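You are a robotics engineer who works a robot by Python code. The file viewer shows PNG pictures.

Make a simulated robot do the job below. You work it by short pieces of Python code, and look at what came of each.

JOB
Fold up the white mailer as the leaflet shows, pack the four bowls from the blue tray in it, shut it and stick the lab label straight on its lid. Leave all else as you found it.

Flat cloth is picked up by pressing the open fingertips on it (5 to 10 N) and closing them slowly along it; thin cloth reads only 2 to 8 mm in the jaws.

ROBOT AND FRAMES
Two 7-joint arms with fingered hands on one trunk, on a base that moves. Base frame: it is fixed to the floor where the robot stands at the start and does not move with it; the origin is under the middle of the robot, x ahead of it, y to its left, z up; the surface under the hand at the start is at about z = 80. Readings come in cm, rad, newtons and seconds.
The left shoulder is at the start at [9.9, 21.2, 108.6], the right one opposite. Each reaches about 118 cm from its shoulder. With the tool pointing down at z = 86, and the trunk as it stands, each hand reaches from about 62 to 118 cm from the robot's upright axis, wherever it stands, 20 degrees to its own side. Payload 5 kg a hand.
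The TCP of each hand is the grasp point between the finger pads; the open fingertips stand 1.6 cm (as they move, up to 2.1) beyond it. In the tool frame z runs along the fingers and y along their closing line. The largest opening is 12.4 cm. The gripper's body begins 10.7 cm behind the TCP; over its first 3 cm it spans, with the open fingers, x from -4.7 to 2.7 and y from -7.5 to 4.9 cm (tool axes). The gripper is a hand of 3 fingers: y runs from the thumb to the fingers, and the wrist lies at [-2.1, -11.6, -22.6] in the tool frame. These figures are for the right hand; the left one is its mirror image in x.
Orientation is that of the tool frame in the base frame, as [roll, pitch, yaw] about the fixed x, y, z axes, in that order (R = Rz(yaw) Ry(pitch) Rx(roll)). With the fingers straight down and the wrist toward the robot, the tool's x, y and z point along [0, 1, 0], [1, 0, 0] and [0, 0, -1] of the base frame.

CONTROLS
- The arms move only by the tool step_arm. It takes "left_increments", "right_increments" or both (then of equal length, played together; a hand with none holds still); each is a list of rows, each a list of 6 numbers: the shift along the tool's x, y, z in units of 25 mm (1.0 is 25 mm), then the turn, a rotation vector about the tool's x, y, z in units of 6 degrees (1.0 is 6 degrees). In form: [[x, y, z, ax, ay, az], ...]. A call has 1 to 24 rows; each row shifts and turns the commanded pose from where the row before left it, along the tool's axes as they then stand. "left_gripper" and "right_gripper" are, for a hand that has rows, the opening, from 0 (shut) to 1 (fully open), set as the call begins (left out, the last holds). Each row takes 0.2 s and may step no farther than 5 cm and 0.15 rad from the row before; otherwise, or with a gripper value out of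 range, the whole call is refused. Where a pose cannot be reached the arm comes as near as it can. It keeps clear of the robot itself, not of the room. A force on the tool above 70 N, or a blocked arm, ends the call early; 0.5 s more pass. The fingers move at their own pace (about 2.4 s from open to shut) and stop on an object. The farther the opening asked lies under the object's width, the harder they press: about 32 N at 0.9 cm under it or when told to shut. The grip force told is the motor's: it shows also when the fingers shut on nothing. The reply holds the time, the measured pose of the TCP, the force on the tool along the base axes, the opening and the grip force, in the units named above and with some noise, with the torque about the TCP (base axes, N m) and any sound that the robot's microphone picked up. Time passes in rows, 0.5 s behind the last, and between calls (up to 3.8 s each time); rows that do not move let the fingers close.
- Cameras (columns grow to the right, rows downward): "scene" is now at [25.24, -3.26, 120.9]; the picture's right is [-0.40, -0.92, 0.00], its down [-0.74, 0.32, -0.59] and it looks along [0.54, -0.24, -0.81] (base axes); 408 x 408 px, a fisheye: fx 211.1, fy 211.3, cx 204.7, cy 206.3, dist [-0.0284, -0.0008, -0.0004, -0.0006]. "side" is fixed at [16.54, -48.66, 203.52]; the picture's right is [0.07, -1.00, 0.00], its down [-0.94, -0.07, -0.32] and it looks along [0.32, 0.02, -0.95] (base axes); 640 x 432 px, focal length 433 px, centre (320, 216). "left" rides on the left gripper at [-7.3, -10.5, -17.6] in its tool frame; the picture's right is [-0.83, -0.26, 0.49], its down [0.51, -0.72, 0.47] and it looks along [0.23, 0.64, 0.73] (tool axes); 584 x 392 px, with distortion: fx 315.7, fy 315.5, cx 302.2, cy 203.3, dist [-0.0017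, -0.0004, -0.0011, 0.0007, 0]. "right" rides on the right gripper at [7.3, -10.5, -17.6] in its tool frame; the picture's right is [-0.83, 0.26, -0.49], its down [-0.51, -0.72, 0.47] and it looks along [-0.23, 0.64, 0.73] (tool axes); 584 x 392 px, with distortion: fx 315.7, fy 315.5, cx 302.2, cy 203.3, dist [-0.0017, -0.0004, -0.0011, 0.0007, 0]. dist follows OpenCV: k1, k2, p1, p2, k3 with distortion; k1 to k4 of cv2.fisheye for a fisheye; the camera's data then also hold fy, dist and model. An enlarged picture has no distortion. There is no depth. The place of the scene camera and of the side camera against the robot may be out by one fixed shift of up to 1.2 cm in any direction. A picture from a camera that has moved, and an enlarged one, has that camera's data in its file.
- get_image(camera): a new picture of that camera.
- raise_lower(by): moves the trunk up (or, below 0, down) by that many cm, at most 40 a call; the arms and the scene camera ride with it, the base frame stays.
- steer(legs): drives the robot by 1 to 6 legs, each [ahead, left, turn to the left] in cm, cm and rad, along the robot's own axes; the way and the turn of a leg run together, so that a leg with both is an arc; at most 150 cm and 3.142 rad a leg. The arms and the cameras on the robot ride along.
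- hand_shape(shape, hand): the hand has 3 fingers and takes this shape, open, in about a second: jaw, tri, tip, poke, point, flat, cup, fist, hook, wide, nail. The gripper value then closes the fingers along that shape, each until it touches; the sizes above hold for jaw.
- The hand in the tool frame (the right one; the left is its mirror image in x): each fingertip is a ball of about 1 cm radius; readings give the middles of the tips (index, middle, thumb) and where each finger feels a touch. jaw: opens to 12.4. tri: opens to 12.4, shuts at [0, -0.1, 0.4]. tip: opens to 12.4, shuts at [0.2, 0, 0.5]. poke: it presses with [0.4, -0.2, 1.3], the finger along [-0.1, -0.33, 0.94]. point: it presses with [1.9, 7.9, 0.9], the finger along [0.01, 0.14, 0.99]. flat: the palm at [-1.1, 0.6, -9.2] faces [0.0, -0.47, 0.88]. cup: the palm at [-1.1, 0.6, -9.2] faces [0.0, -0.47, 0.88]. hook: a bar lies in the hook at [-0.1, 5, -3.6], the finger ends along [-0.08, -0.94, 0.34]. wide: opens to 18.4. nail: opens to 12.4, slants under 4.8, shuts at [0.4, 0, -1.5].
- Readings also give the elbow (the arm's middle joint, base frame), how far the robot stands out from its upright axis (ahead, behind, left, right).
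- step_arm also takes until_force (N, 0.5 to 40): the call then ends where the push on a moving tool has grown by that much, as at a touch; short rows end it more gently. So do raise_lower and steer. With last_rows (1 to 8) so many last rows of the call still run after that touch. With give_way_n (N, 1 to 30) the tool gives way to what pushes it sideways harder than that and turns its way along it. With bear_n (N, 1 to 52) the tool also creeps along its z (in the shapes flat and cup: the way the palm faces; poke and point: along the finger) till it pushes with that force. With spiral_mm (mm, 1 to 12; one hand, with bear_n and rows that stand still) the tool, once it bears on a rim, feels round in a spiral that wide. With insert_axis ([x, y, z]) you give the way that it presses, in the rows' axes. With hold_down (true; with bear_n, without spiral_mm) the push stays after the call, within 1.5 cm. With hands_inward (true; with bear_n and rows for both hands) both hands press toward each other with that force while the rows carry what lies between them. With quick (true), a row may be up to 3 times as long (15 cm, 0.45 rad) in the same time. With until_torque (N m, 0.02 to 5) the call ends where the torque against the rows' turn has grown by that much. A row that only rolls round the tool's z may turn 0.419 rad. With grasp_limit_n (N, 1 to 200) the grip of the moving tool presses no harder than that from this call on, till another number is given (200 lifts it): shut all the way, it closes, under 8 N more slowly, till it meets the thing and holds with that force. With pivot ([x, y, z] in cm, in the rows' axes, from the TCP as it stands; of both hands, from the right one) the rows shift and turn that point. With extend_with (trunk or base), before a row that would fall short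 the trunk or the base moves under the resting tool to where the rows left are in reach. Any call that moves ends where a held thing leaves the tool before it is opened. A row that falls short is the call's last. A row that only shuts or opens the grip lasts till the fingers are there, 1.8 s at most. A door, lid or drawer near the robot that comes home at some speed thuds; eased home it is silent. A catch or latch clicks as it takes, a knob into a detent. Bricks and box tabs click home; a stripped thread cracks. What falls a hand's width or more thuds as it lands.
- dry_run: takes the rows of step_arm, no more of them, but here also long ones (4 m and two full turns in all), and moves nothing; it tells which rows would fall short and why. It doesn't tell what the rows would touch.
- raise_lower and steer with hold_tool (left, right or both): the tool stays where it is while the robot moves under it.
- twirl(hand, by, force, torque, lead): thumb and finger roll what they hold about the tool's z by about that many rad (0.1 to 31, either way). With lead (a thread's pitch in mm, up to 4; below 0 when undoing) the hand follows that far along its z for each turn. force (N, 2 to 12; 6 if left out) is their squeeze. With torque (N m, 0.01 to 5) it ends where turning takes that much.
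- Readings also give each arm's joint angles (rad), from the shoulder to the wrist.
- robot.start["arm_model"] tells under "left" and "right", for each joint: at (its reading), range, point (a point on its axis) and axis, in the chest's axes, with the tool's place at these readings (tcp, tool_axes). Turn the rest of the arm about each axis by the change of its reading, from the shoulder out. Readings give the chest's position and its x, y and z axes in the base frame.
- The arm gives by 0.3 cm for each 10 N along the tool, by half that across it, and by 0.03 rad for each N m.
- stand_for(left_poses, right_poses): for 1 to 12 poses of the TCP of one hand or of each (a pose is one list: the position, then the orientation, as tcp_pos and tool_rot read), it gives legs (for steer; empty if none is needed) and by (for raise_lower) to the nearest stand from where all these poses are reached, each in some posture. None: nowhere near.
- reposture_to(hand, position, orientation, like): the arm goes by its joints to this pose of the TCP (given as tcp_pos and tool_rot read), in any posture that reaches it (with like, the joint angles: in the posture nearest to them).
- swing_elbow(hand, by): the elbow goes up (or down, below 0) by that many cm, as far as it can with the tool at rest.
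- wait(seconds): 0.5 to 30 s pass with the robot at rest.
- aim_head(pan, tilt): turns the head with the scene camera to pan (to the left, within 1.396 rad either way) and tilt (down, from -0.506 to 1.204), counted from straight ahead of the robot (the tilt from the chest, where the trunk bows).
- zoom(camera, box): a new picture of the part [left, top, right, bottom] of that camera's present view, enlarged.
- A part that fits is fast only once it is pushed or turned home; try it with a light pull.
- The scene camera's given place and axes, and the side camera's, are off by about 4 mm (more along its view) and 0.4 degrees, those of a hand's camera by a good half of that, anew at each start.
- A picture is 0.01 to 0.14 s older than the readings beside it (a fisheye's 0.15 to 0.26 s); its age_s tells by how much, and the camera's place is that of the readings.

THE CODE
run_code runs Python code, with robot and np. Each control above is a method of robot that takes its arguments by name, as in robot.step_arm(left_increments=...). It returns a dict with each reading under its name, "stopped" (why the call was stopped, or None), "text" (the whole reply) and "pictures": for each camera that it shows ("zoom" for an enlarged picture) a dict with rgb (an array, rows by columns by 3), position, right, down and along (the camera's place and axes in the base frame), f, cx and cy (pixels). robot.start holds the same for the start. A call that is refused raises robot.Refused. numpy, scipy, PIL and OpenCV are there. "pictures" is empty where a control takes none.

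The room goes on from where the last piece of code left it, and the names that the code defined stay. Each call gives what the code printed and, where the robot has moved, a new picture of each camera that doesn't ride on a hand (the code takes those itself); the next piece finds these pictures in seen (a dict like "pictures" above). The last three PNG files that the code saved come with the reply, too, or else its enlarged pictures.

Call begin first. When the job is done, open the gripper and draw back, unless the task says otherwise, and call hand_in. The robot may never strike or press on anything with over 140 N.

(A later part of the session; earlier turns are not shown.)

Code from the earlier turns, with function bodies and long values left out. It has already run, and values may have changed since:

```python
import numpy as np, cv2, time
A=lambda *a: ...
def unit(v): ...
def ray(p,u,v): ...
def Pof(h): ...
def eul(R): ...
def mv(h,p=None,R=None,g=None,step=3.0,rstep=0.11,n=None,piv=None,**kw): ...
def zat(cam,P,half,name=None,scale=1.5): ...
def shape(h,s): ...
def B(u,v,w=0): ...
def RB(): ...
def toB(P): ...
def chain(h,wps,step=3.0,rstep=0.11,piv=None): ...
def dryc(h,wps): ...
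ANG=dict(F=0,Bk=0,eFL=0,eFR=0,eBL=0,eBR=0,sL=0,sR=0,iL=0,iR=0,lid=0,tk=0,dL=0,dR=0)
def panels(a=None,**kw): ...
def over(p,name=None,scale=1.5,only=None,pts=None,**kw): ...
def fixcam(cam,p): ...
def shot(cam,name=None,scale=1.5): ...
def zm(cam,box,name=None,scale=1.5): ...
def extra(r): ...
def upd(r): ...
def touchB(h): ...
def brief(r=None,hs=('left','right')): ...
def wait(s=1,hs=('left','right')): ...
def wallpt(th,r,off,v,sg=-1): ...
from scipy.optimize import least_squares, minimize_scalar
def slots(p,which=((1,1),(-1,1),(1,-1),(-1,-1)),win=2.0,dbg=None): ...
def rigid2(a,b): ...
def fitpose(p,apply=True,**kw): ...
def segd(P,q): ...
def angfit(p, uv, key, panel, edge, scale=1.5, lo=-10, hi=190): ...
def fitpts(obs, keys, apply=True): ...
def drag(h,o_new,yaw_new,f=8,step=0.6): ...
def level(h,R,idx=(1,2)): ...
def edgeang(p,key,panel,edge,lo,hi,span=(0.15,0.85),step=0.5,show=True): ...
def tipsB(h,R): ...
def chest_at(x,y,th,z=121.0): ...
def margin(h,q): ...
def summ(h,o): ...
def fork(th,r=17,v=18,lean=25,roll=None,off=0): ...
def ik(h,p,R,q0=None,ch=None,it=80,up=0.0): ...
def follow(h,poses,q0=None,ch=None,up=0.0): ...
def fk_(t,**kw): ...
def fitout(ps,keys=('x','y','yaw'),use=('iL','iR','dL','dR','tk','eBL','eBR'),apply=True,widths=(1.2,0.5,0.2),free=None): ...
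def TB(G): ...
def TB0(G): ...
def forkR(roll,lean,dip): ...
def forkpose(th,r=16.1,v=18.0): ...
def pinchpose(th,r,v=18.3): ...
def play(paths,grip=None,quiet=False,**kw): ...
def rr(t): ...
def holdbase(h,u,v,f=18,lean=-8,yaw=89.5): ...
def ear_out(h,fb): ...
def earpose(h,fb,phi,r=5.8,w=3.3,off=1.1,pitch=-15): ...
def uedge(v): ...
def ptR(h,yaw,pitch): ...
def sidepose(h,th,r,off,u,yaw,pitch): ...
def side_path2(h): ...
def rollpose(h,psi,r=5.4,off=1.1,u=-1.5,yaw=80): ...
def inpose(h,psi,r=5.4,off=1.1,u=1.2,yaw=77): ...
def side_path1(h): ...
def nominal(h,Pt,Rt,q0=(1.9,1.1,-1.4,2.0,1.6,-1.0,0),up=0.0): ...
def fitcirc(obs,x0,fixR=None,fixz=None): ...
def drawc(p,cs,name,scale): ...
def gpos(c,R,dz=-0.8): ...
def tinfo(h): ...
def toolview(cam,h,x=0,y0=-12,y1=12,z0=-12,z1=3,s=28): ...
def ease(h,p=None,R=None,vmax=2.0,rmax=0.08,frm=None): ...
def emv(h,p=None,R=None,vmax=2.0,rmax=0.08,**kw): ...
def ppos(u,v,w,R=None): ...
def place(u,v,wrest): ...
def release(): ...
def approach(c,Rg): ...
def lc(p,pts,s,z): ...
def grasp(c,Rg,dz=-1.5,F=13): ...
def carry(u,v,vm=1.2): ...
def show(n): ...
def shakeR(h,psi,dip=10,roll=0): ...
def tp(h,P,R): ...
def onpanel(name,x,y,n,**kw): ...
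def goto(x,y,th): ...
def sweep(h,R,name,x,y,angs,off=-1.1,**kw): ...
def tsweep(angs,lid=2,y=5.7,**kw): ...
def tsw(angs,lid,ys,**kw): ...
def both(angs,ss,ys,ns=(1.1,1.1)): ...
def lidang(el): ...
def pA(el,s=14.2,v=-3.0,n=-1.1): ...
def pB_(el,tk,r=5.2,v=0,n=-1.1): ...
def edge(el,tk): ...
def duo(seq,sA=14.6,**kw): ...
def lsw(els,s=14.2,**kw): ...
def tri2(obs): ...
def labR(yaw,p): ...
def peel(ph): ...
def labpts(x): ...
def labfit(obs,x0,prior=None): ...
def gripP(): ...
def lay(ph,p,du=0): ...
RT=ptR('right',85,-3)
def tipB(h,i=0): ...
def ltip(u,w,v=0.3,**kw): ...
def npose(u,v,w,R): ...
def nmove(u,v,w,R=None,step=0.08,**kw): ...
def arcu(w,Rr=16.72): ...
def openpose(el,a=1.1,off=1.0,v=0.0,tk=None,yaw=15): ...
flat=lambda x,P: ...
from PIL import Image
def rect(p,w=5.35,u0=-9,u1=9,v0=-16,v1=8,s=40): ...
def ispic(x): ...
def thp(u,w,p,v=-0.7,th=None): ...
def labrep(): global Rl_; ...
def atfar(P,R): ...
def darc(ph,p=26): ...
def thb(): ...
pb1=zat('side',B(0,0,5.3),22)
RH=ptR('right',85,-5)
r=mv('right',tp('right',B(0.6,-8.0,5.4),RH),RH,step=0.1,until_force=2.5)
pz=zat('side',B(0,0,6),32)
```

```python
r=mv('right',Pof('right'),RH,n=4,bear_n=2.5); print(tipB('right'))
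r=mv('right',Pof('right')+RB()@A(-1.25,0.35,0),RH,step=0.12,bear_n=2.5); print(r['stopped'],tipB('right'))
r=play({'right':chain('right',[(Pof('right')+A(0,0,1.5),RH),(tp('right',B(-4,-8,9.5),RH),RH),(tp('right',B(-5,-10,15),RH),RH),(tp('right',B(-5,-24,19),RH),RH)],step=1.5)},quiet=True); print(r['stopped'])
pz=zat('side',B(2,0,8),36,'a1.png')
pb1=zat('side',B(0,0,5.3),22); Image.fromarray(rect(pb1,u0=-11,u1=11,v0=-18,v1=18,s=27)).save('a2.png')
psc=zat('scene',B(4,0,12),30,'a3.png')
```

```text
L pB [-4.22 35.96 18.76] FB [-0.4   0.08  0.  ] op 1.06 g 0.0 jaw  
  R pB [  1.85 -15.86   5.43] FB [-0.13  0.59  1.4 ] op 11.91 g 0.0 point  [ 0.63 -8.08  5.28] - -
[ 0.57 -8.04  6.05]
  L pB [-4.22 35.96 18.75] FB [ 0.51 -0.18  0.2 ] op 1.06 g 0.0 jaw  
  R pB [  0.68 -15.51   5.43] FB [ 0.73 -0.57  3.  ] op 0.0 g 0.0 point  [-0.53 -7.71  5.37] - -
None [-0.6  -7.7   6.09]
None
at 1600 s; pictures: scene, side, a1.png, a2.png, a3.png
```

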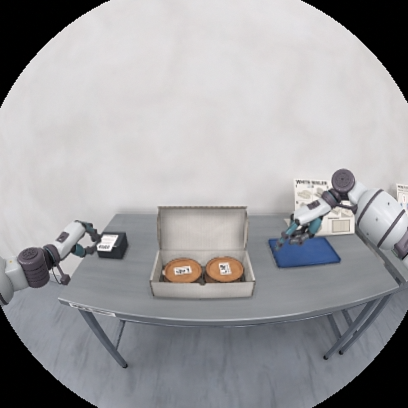

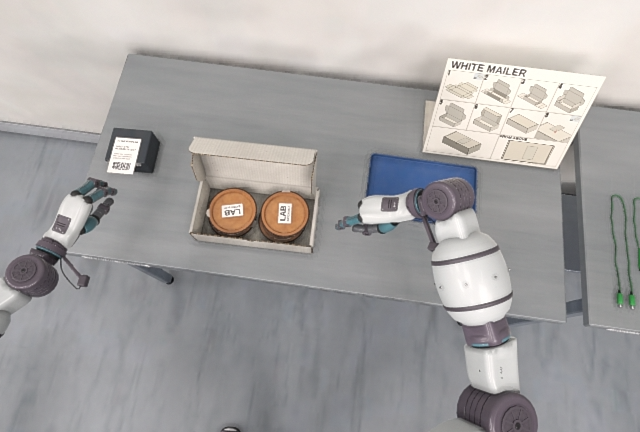

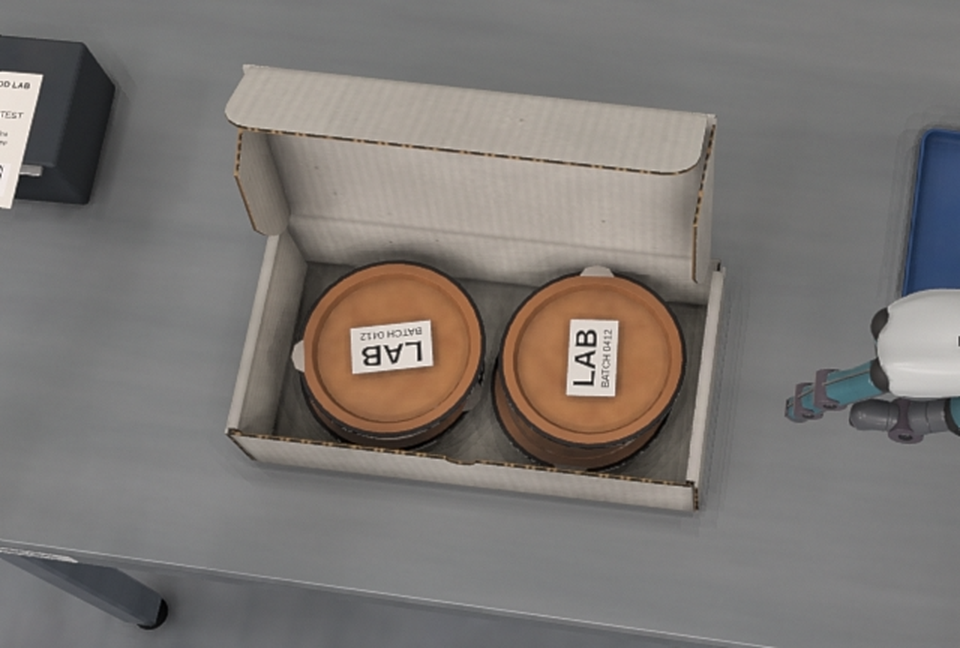

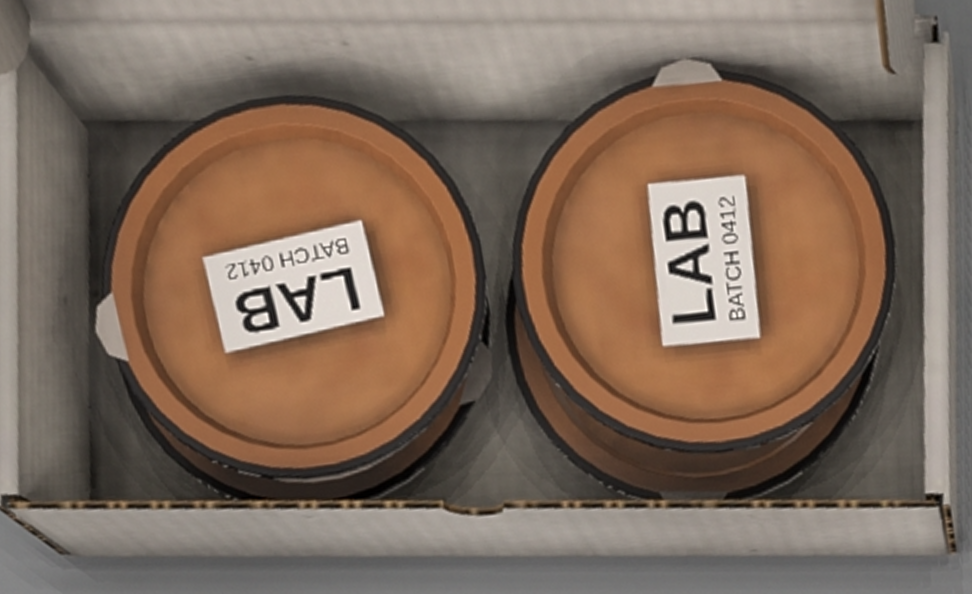

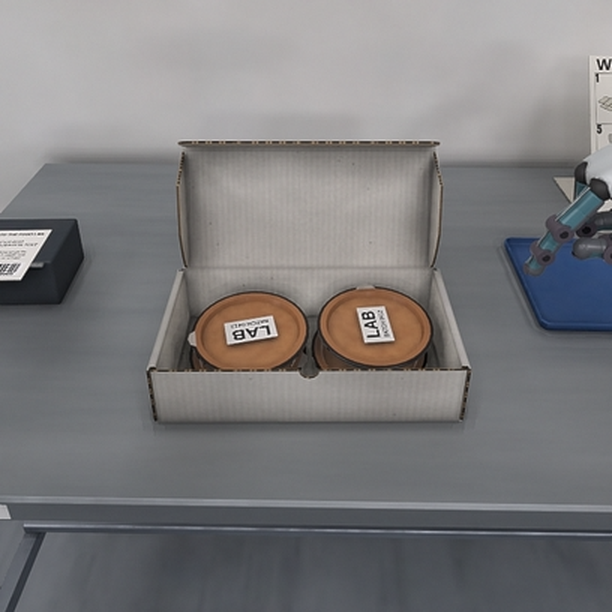

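```python
r=mv('right',tp('right',B(0,-32,20),ptR('right',80,-25)),ptR('right',80,-25),step=2.5,quiet=True)
shape('left','point')
RC=ptR('left',30,-14)
wl=[(tp('left',B(-6,10,17),RC),RC),(tp('left',B(0,-8,13),RC),RC),(tp('left',B(6.0,-13.4,9),RC),RC),(tp('left',B(6.8,-14.2,7.2),RC),RC),(tp('left',B(6.8,-14.2,5.0),RC),RC)]
print(dryc('left',wl))
r=play({'left':chain('left',wl[:3],step=2.5)}); print(r['stopped'],tipB('left'))
pz=zat('side',B(2,0,8),36,'a1.png'); pl=shot('left','a2.png'); pr=shot('right','a3.png')
```

```text
every row is in reach
left fingertips at the last pose, as now bent (base frame): [[61.1, -42.7, 85.3], [54.0, -34.4, 89.5], [57.3, -41.5, 86.9]]
  L pB [ 0.33 -7.96  7.19] FB [-0.61  0.27 -0.1 ] op 0.0 g 0.1 point  
  R pB [  0.8  -39.44  16.58] FB [-0.11  0.2  -0.5 ] op 0.0 g 0.1 point  
None [  6.02 -13.38   9.11]
at 1608 s; pictures: scene, side, a1.png, a2.png, a3.png
```

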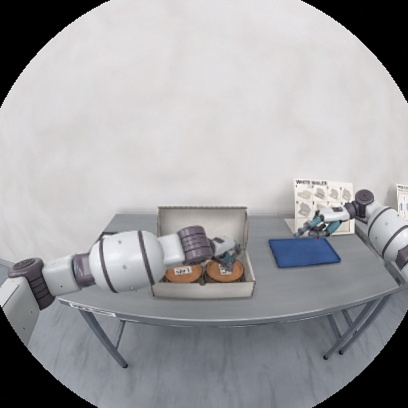

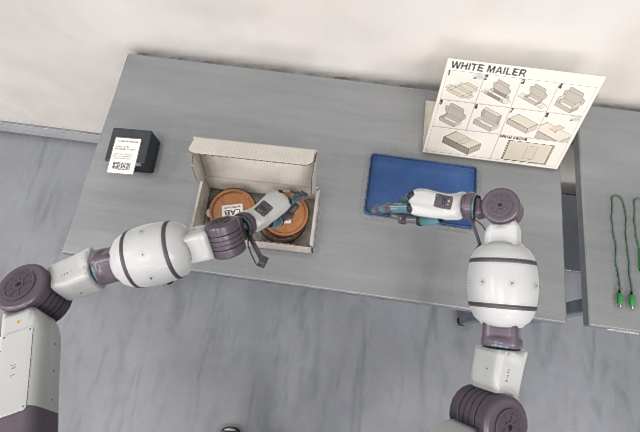

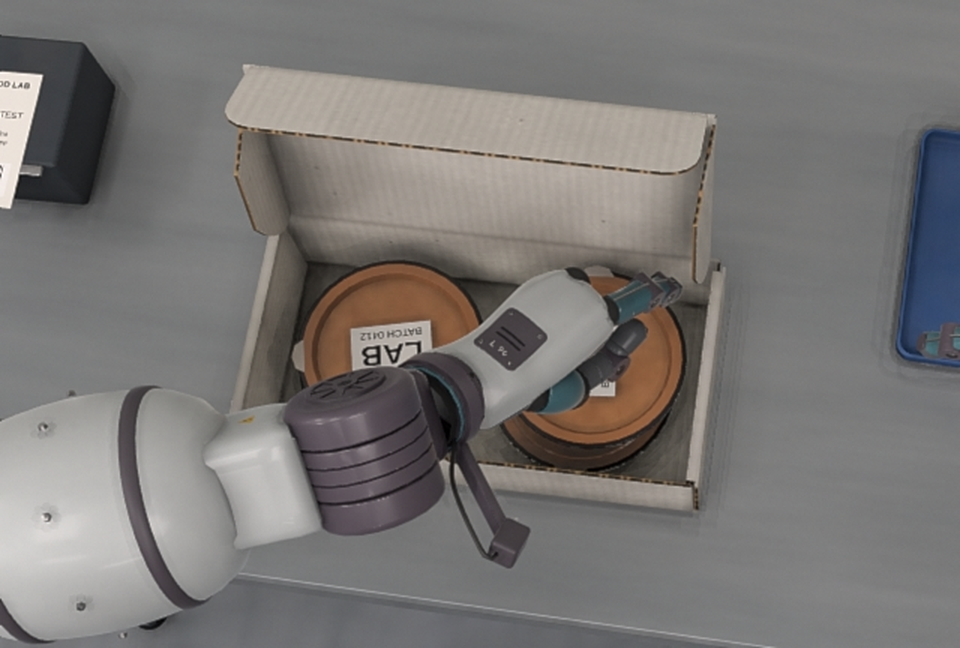

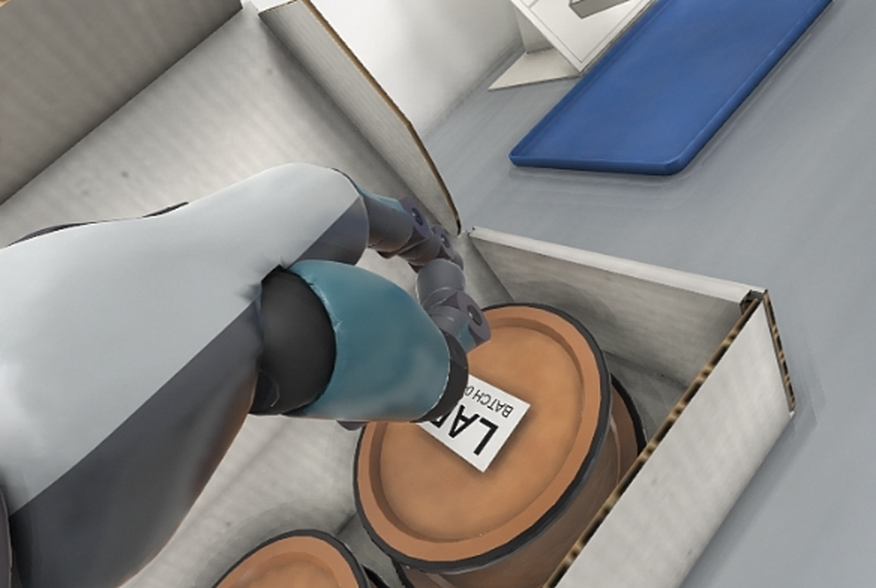

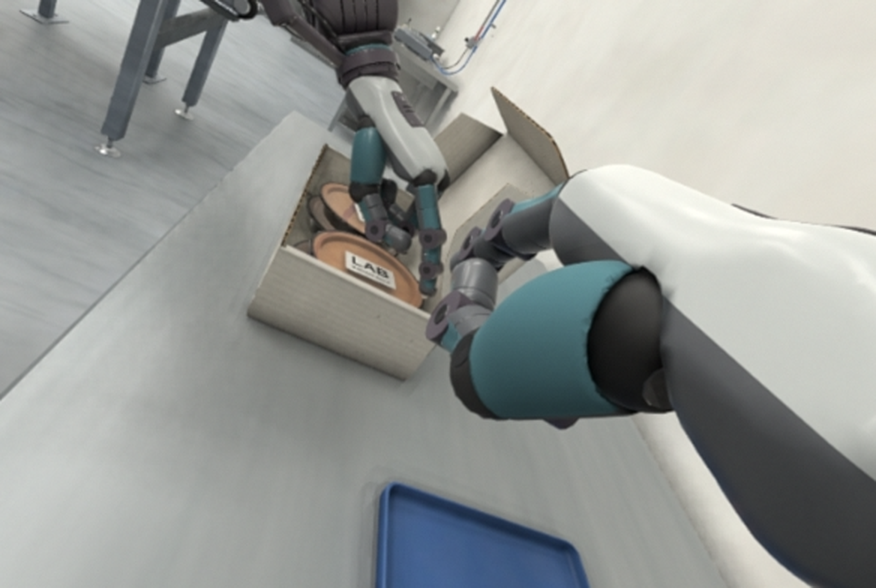

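```python
RC=ptR('left',30,-7)
r=play({'left':chain('left',[(tp('left',B(6.85,-14.2,7.6),RC),RC)],step=0.6,rstep=0.04)},until_force=3,quiet=True); print(r['stopped'],tipB('left'))
r=mv('left',tp('left',B(6.85,-14.2,5.05),RC),RC,step=0.25,until_force=3); print(r['stopped'],tipB('left'),tipB('left',2))
if not r['stopped']:
    r=mv('left',tp('left',B(5.5,-13.3,5.05),RC),RC,step=0.12,until_force=3.5); print(r['stopped'],tipB('left'))
    r=play({'left':chain('left',[(tp('left',B(6.0,-13.7,5.2),RC),RC),(tp('left',B(6.0,-13.7,8.5),RC),RC),(tp('left',B(-2,-8,13),RC),RC),(tp('left',B(-12,8,17),RC),RC)],step=1.5)},quiet=True)
pb1=zat('side',B(0,0,5.3),22); Image.fromarray(rect(pb1,u0=-11,u1=11,v0=-18,v1=18,s=27)).save('a2.png')
pz=zat('side',B(2,0,8),36,'a1.png')
```

```text
None [  6.97 -14.33   7.31]
  L pB [ 0.98 -8.75  4.3 ] FB [-0.32  0.39 -0.2 ] op 0.0 g 0.1 point  
  R pB [  0.79 -39.42  16.6 ] FB [ 0.42 -0.38  0.3 ] op 0.0 g 0.1 point  
None [  6.81 -14.29   5.23] [  2.66 -12.35   8.02]
  L pB [-0.26 -7.75  3.91] FB [ 1.04 -0.95  0.9 ] op 11.91 g 0.0 point  [  4.81 -12.49   5.23] - -
  R pB [  0.79 -39.43  16.6 ] FB [-0.38 -0.42  0.9 ] op 0.0 g 0.1 point  
None [  5.46 -13.27   4.87]
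at 1621 s; pictures: scene, side, a2.png, a1.png
```

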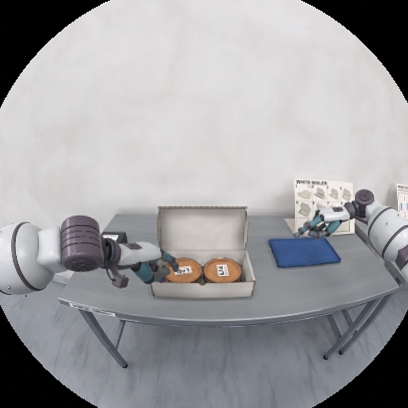

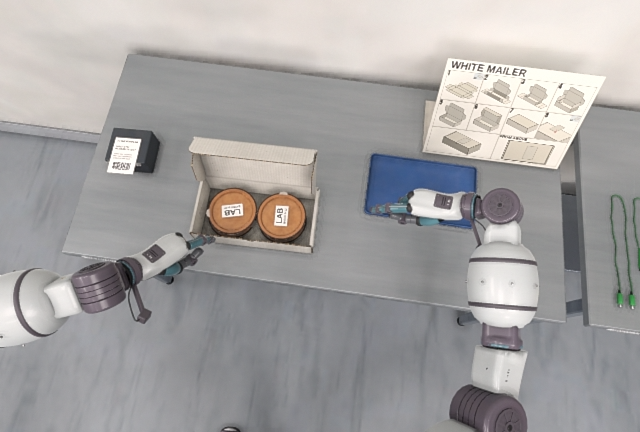

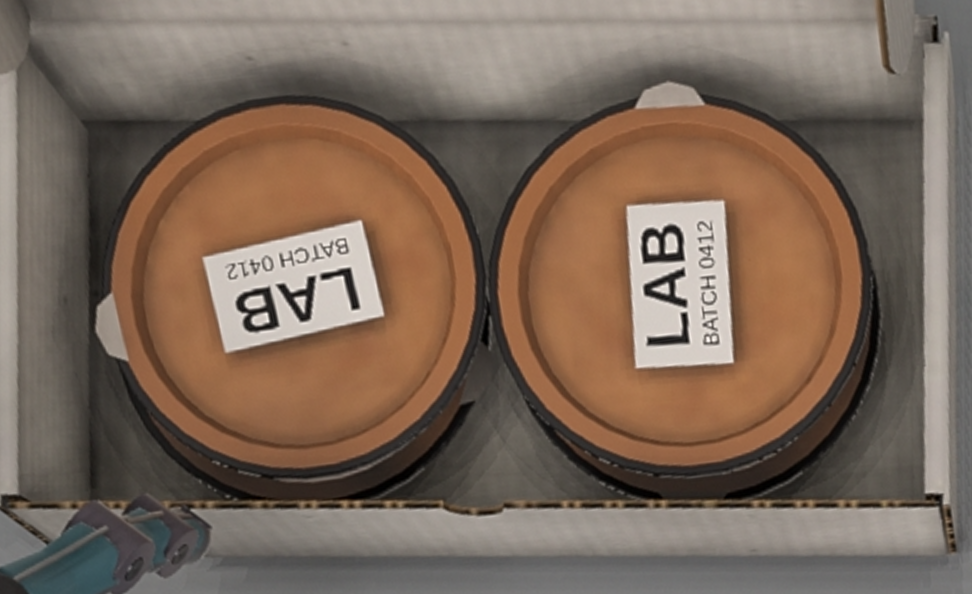

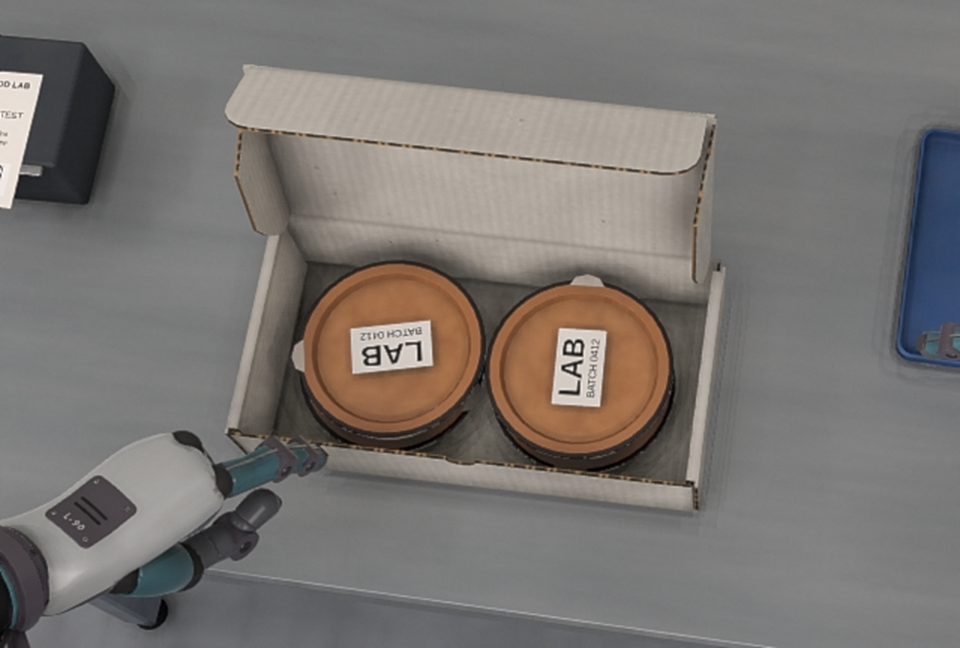

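```python
print(np.round(RT,2), np.round(ptR('right',85,-3),2))
over(pz,'a1.png')
print(ANG)
RT=ptR('right',85,-3)
print([np.round(toB(pA(e)),1) for e in (112,103,90,60,34)])
wr=[(tp('right',B(8,-30,30),RT),RT),(tp('right',B(15.5,-22,29),RT),RT),(tp('right',B(15.5,-3,28),RT),RT),(tp('right',B(15.3,-3,21.3),RT),RT)]+[(tp('right',pA(e),RT),RT) for e in (103,90,60,34)]
print(dryc('right',wr))
```

```text
[[-1.    0.07  0.  ]
 [ 0.07  1.    0.05]
 [ 0.    0.05 -1.  ]] [[-0.99  0.13  0.01]
 [ 0.13  0.99  0.05]
 [ 0.    0.05 -1.  ]]
{'F': np.float64(90.7345124311558), 'Bk': np.float64(84.90144650382071), 'eFL': 92, 'eFR': 92, 'eBL': 91, 'eBR': 91, 'sL': 90, 'sR': 90, 'iL': 180, 'iR': 180, 'lid': -8.2, 'tk': np.float64(72.01532725883698), 'dL': np.float64(95.84072417353624), 'dR': np.float64(92.27983321868581)}
[array([15.4, -3. , 20.5]), array([13.4, -3. , 21.3]), array([10.2, -3. , 21.9]), array([ 2.9, -3. , 20.6]), array([-2.1, -3. , 16.6])]
right hand would fall short: row 4 (row 4: the arm is stretched; short by 1.7 cm and 0.0 rad; another posture of the arm reaches the last pose; with extend_with the robot looks for a place from which the rows are in reach)
right fingertips at the last pose, as now bent (base frame): [[52.6, -31.1, 96.8], [54.7, -40.4, 103.3], [51.7, -35.2, 99.9]]
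at 1621 s; pictures: scene, side, a1.png
```

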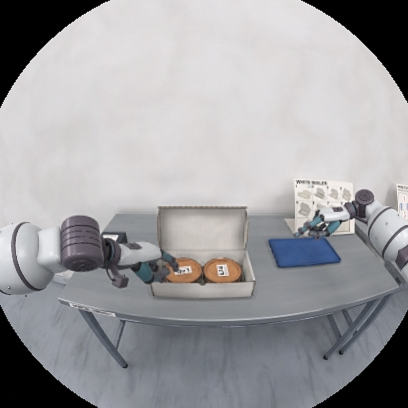

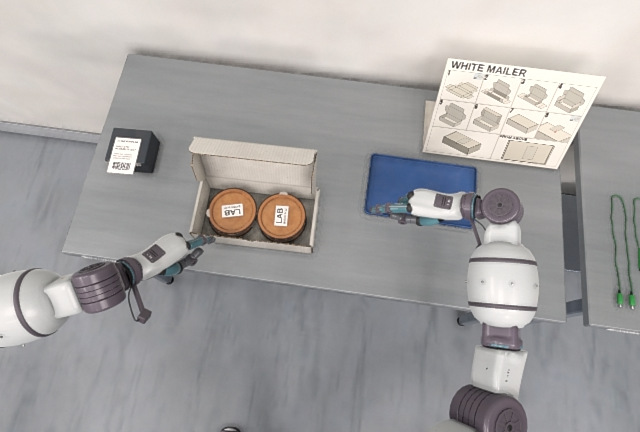

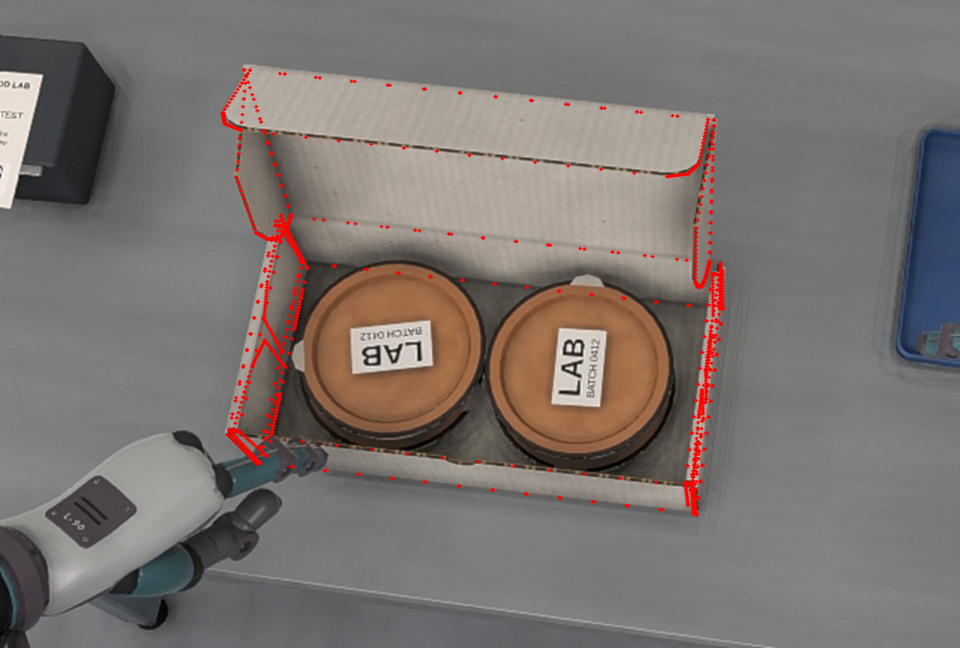

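```python
for yw,pt in ((80,-3),(82,-10),(78,-3),(85,-12)):
    R_=ptR('right',yw,pt)
    w_=[(tp('right',B(8,-30,30),R_),R_),(tp('right',B(15.2,-22,28),R_),R_),(tp('right',B(15.2,-3,27),R_),R_),(tp('right',B(14.8,-3,22.2),R_),R_),(tp('right',pA(103,15),R_),R_),(tp('right',pA(90,14.6),R_),R_)]
    print(yw,pt,str(dryc('right',w_))[:110])
```

```text
80 -3 every row is in reach
right fingertips at the last pose, as now bent (base frame): [[64.8, -31.7, 102.6], [66.
82 -10 every row is in reach
right fingertips at the last pose, as now bent (base frame): [[64.9, -31.6, 102.6], [66.
78 -3 every row is in reach
right fingertips at the last pose, as now bent (base frame): [[64.8, -31.6, 102.6], [65.
85 -12 right hand would fall short: row 4 (row 4: the arm is stretched; short by 1.4 cm and 0.0 rad; another posture
at 1621 s; pictures: scene, side
```

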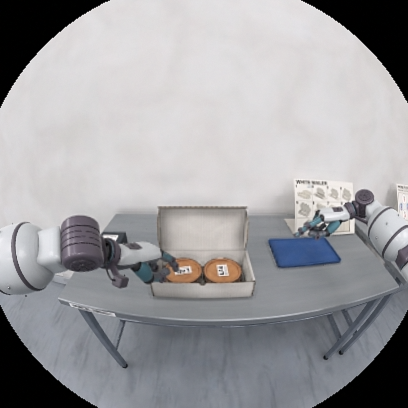

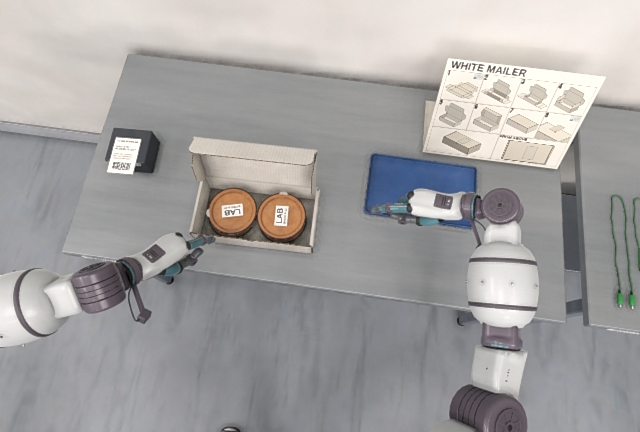

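```python
RBp=ptR('left',55,-25)
r=mv('left',tp('left',B(-20,10,16),RBp),RBp,step=2.5,quiet=True); print(r['stopped'])
R80=ptR('right',80,-3)
w_=[(tp('right',B(8,-30,30),R80),R80),(tp('right',B(15.2,-22,29),R80),R80),(tp('right',B(15.2,-3,28),R80),R80)]
r=play({'right':chain('right',w_,step=2.5)},quiet=True); print(r['stopped'],tipB('right'))
r=mv('right',tp('right',B(14.8,-3,22.2),R80),R80,step=0.8,until_force=3,quiet=True); print(r['stopped'],tipB('right'))
seq=[(103,15,80),(99,14.9,81),(95,14.8,82),(90,14.6,84),(85,14.4,86),(80,14.2,87),(75,14.2,88),(70,14.2,88)]
r=play({'right':[(tp('right',pA(e,s),ptR('right',y_,-3)),ptR('right',y_,-3)) for e,s,y_ in seq]},until_force=5); print(r['stopped'],tipB('right'))
RT=ptR('right',88,-3)
pz=zat('side',B(2,0,8),36,'a1.png'); psc=zat('scene',B(4,0,12),30,'a3.png'); pl=shot('left','a2.png')
```

```text
None
None [15.38 -3.34 28.24]
  > stopped in row 8 (right hand): the force on the tool changed by as much as was asked; the commanded pose now lies on the row's line, as far along as the tool got
stopped in row 8 (right hand): the force on the tool changed by as much as was asked; the commanded pose now lies on the row's line, as far along as the tool got [14.74 -3.01 22.03]
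  L pB [-22.26  16.68  12.67] FB [-0.08 -0.4   0.4 ] op 11.91 g 0.1 point  
  R pB [  7.01 -10.61  20.89] FB [ 1.01 -0.16 -0.4 ] op 11.9 g 0.0 point  [ 4.48 -2.82 20.98] - -
None [ 5.3  -2.86 21.23]
at 1634 s; pictures: scene, side, a1.png, a3.png, a2.png
```

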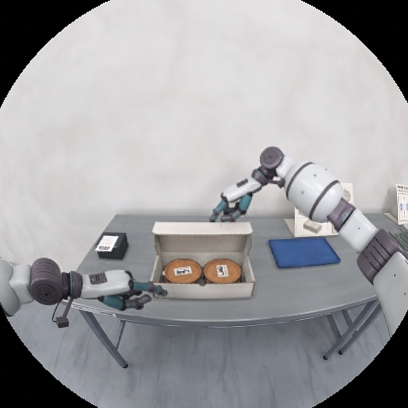

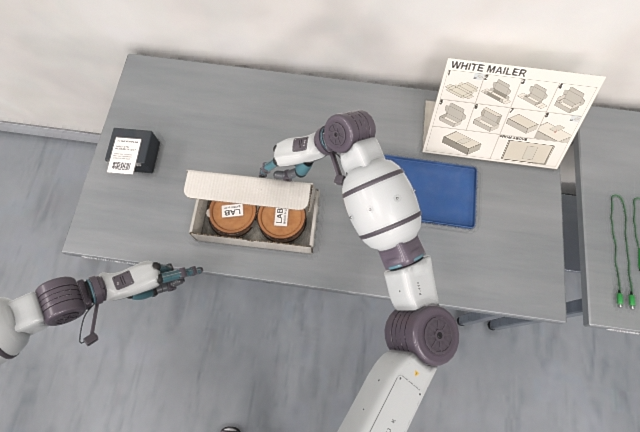

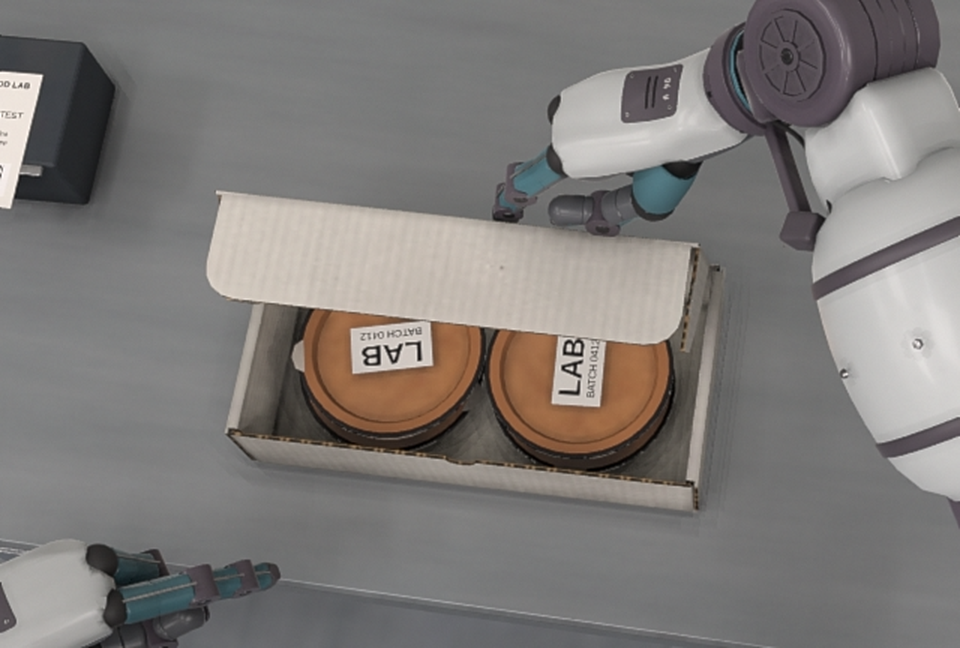

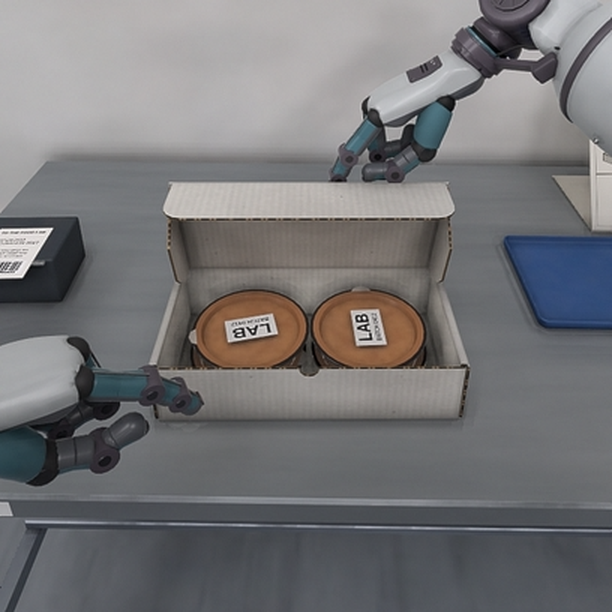

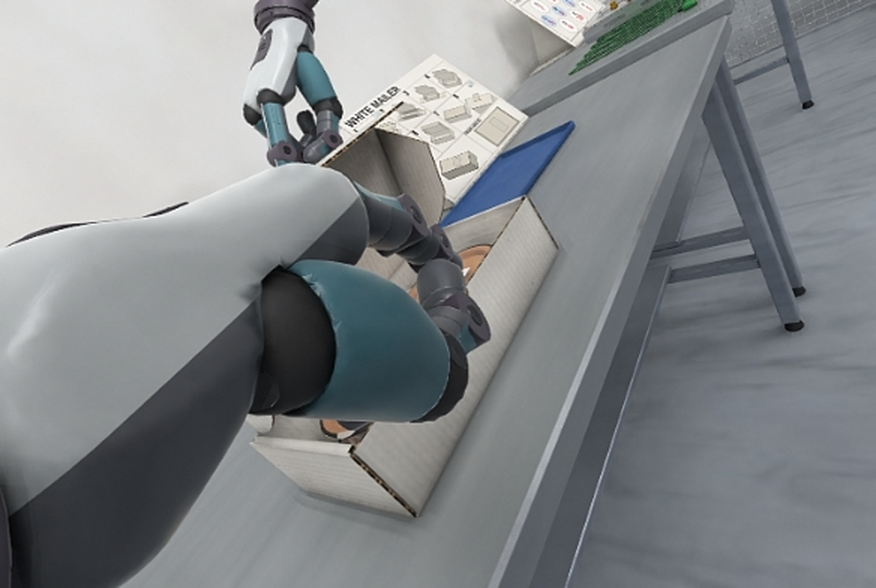

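```python
r=lsw(np.arange(67,35,-2.5),until_force=5); print(r['stopped'],tipB('right')); wait(0.6,('right',))
pz=zat('side',B(2,0,8),36,'a1.png'); psc=zat('scene',B(0,0,10),26,'a3.png'); pl=shot('left','a2.png')
```

```text
None [-1.63 -2.89 17.16]
  R pB [ -0.03 -10.85  16.7 ] FBm [0.51 0.24 1.39] op 11.9 g 0.0 point  [-2.23 -2.23 16.41] - -
at 1638 s; pictures: scene, side, a1.png, a3.png, a2.png
```

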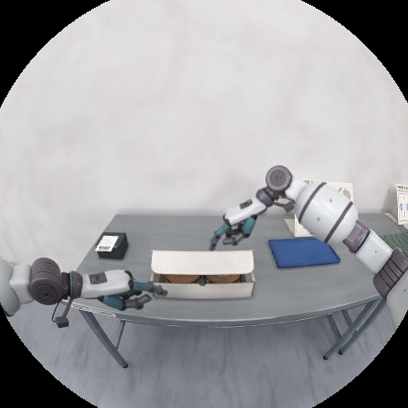

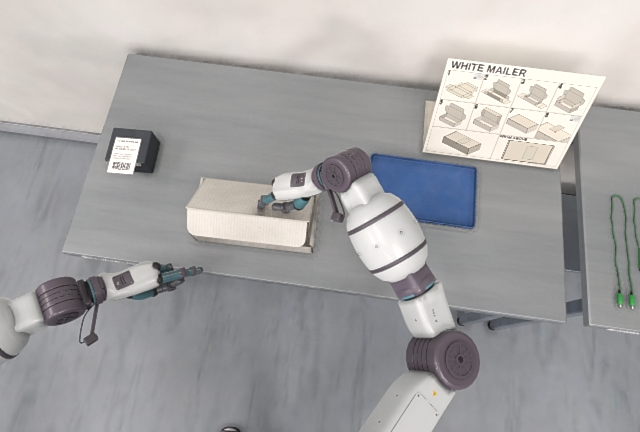

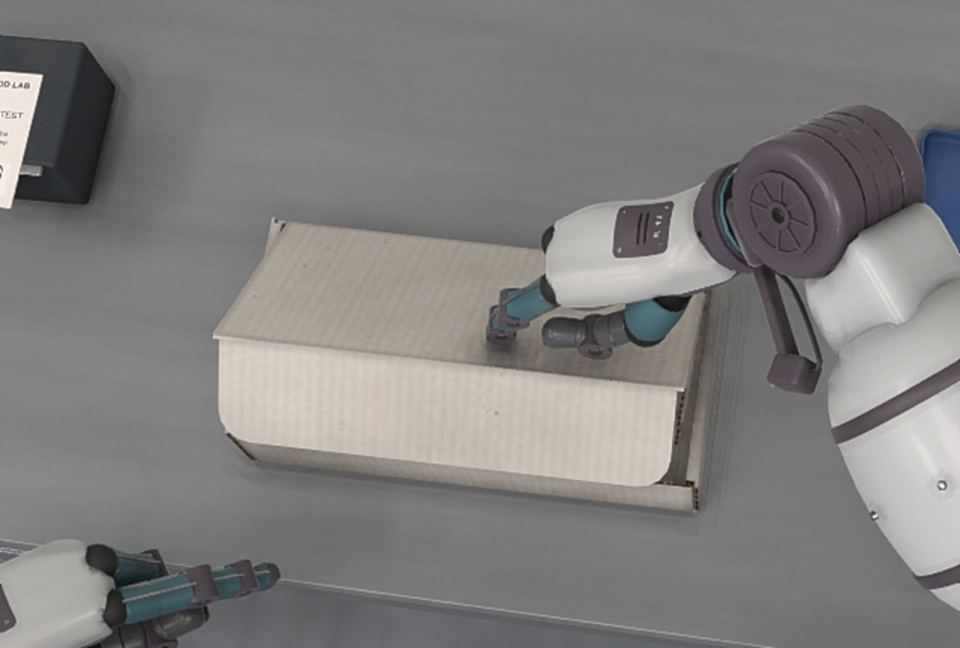

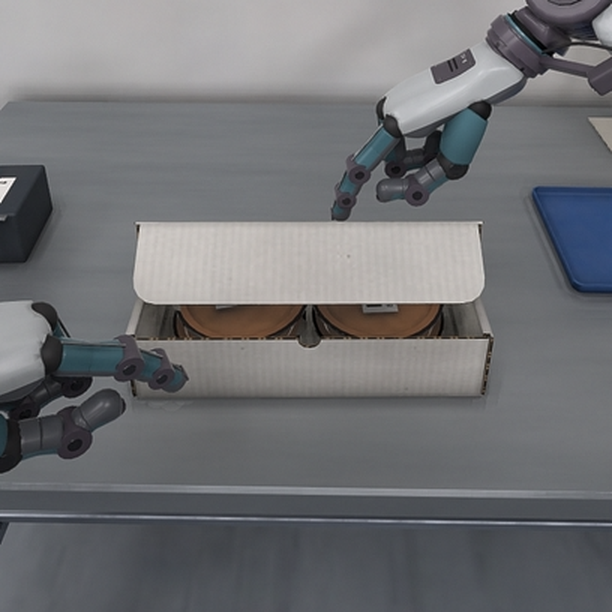

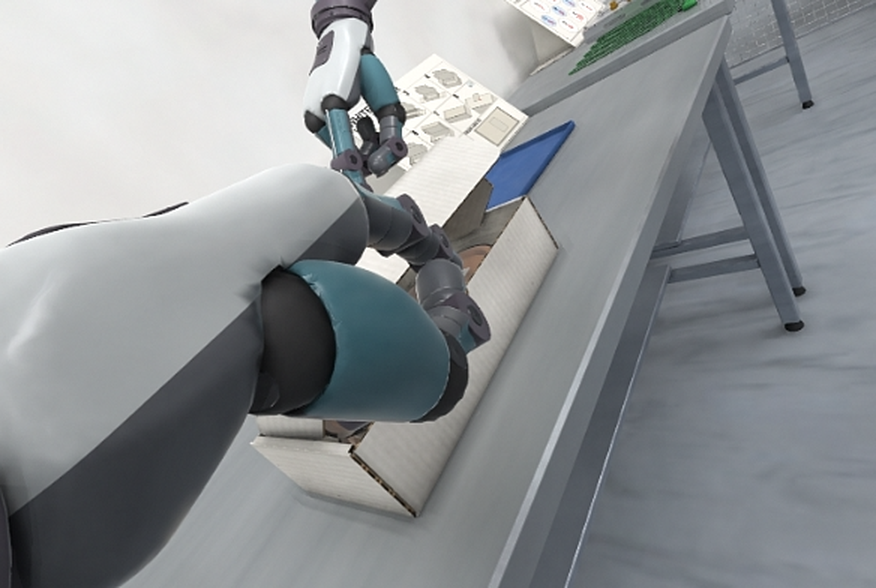

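```python
def lidfit(obs,x0=None):
    # obs: (pic,kind,u,v): kinds cL,cR lid corners; hinge; crease; tuck
    def f(x):
        kw=dict(Bk=x[0],lid=180-x[0]-x[1],tk=x[2]); r=[]
        Pl={'hinge':(onpanel('lid',10,0,0,**kw),onpanel('lid',-10,0,0,**kw)),'crease':(onpanel('tk',10,0,0,**kw),onpanel('tk',-10,0,0,**kw)),'tuck':(onpanel('tk',10,7.3,0,**kw),onpanel('tk',-10,7.3,0,**kw))}
        for p,k,u,v in obs:
            a,b=Pl[k]; n=unit(np.cross(ray(p,u/1.5,v/1.5),b-a)); r.append(np.dot(a-p['position'],n))
        return r+[0.01*(x[0]-88)]
    s=least_squares(f,[88,36,72] if x0 is None else x0); print('Bk,el,tk',np.round(s.x,1),'res',np.round(s.fun,2)); return s.x
obs=[(pz,'crease',240,338),(pz,'crease',660,385),(pz,'hinge',300,224),(pz,'hinge',520,245),(pz,'tuck',300,448),(pz,'tuck',620,484),(psc,'crease',160,222),(psc,'crease',460,222),(psc,'tuck',200,304),(psc,'tuck',420,303)]
xx=lidfit(obs); ANG['Bk']=xx[0]; ANG['lid']=180-xx[0]-xx[1]; ANG['tk']=xx[2]
over(pz,'a1.png',only=['F','lid','tk'])
print('tuck edge',edge(xx[1],xx[2]))
for e,t in ((36,72),(34,90),(32,100),(31,104),(28,104),(26.5,104),(21.5,104),(21.5,100),(15,98)): print(e,t,np.round(edge(e,t),2),np.round(toB(pB_(e,t)),2),np.round(toB(pA(e,14.6)),2))
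```

```text
Bk,el,tk [88.5 38.9 68.5] res [-0.15 -0.11 -0.08  0.17 -0.01  0.06  0.1   0.02  0.02  0.04  0.  ]
tuck edge [-10.5   -0.    14.43]
36 72 [-10.57  -0.    13.1 ] [-9.51 -0.   15.22] [-2.56 -3.   17.22]
34 90 [-9.07 -0.   10.87] [-8.81 -0.   13.22] [-2.88 -3.   16.82]
32 100 [-8.04 -0.    9.67] [-8.27 -0.   12.03] [-3.19 -3.   16.42]
31 104 [-7.59 -0.    9.21] [-8.02  0.   11.54] [-3.34 -3.   16.21]
28 104 [-7.64 -0.    8.36] [-8.2  -0.   10.67] [-3.77 -3.   15.57]
26.5 104 [-7.65 -0.    7.94] [-8.27  0.   10.23] [-3.97 -3.   15.25]
21.5 104 [-7.61  0.    6.52] [-8.42 -0.    8.75] [-4.57 -3.   14.12]
21.5 100 [-8.11 -0.    6.6 ] [-8.77  0.    8.88] [-4.57 -3.   14.12]
15 98 [-8.12  0.    4.75] [-8.96 -0.    6.96] [-5.21 -3.   12.59]
at 1638 s; pictures: a1.png
```

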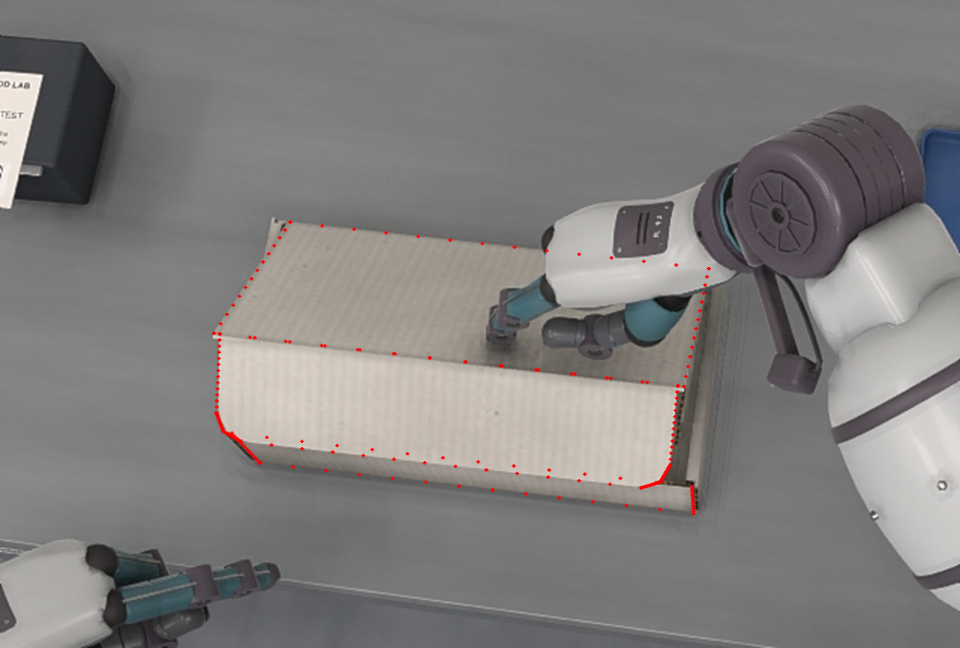

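```python
r=lsw([36,35],s=14.6); print(r['stopped'])
wl=[(tp('left',pB_(35,68,5.2,n=-5),RBp),RBp),(tp('left',pB_(35,68,5.2,n=-1.6),RBp),RBp)]
print(dryc('left',wl+[(tp('left',pB_(31,104),RBp),RBp),(tp('left',pB_(21.5,104,4.1,n=-1.36),RBp),RBp)]))
r=play({'left':chain('left',wl,step=1.5)},quiet=True); print(r['stopped'],tipB('left'))
r=duo([(35,t,5.2) for t in (68,72,76,80)]+[(34.5,84,5.2),(34,88,5.2),(33.5,92,5.2),(33,95,5.2),(32.5,98,5.2),(32,101,5.2),(31,104,5.2)],until_force=5); print(r['stopped'],tipB('left'),tipB('right'))
wait(0.6)
pz=zat('side',B(2,0,8),36,'a1.png'); psc=zat('scene',B(0,0,10),26,'a3.png'); pr=shot('right','a2.png')
```

```text
None
every row is in reach
left fingertips at the last pose, as now bent (base frame): [[45.9, -27.6, 90.0], [42.9, -16.8, 92.6], [42.8, -23.6, 91.3]]
None [-10.2    0.14  15.48]
None [-8.48 -0.14 11.93] [-3.63 -3.16 16.26]
  L pB [-10.79   6.69   8.52] FBm [-3.23 -1.43  2.2 ] op 11.89 g 0.0 point  [-7.42 -0.81 11.65] - -
  R pB [ -1.84 -10.92  15.89] FBm [-0.04 -0.31 -0.13] op 11.91 g 0.0 point
at 1645 s; pictures: scene, side, a1.png, a3.png, a2.png
```

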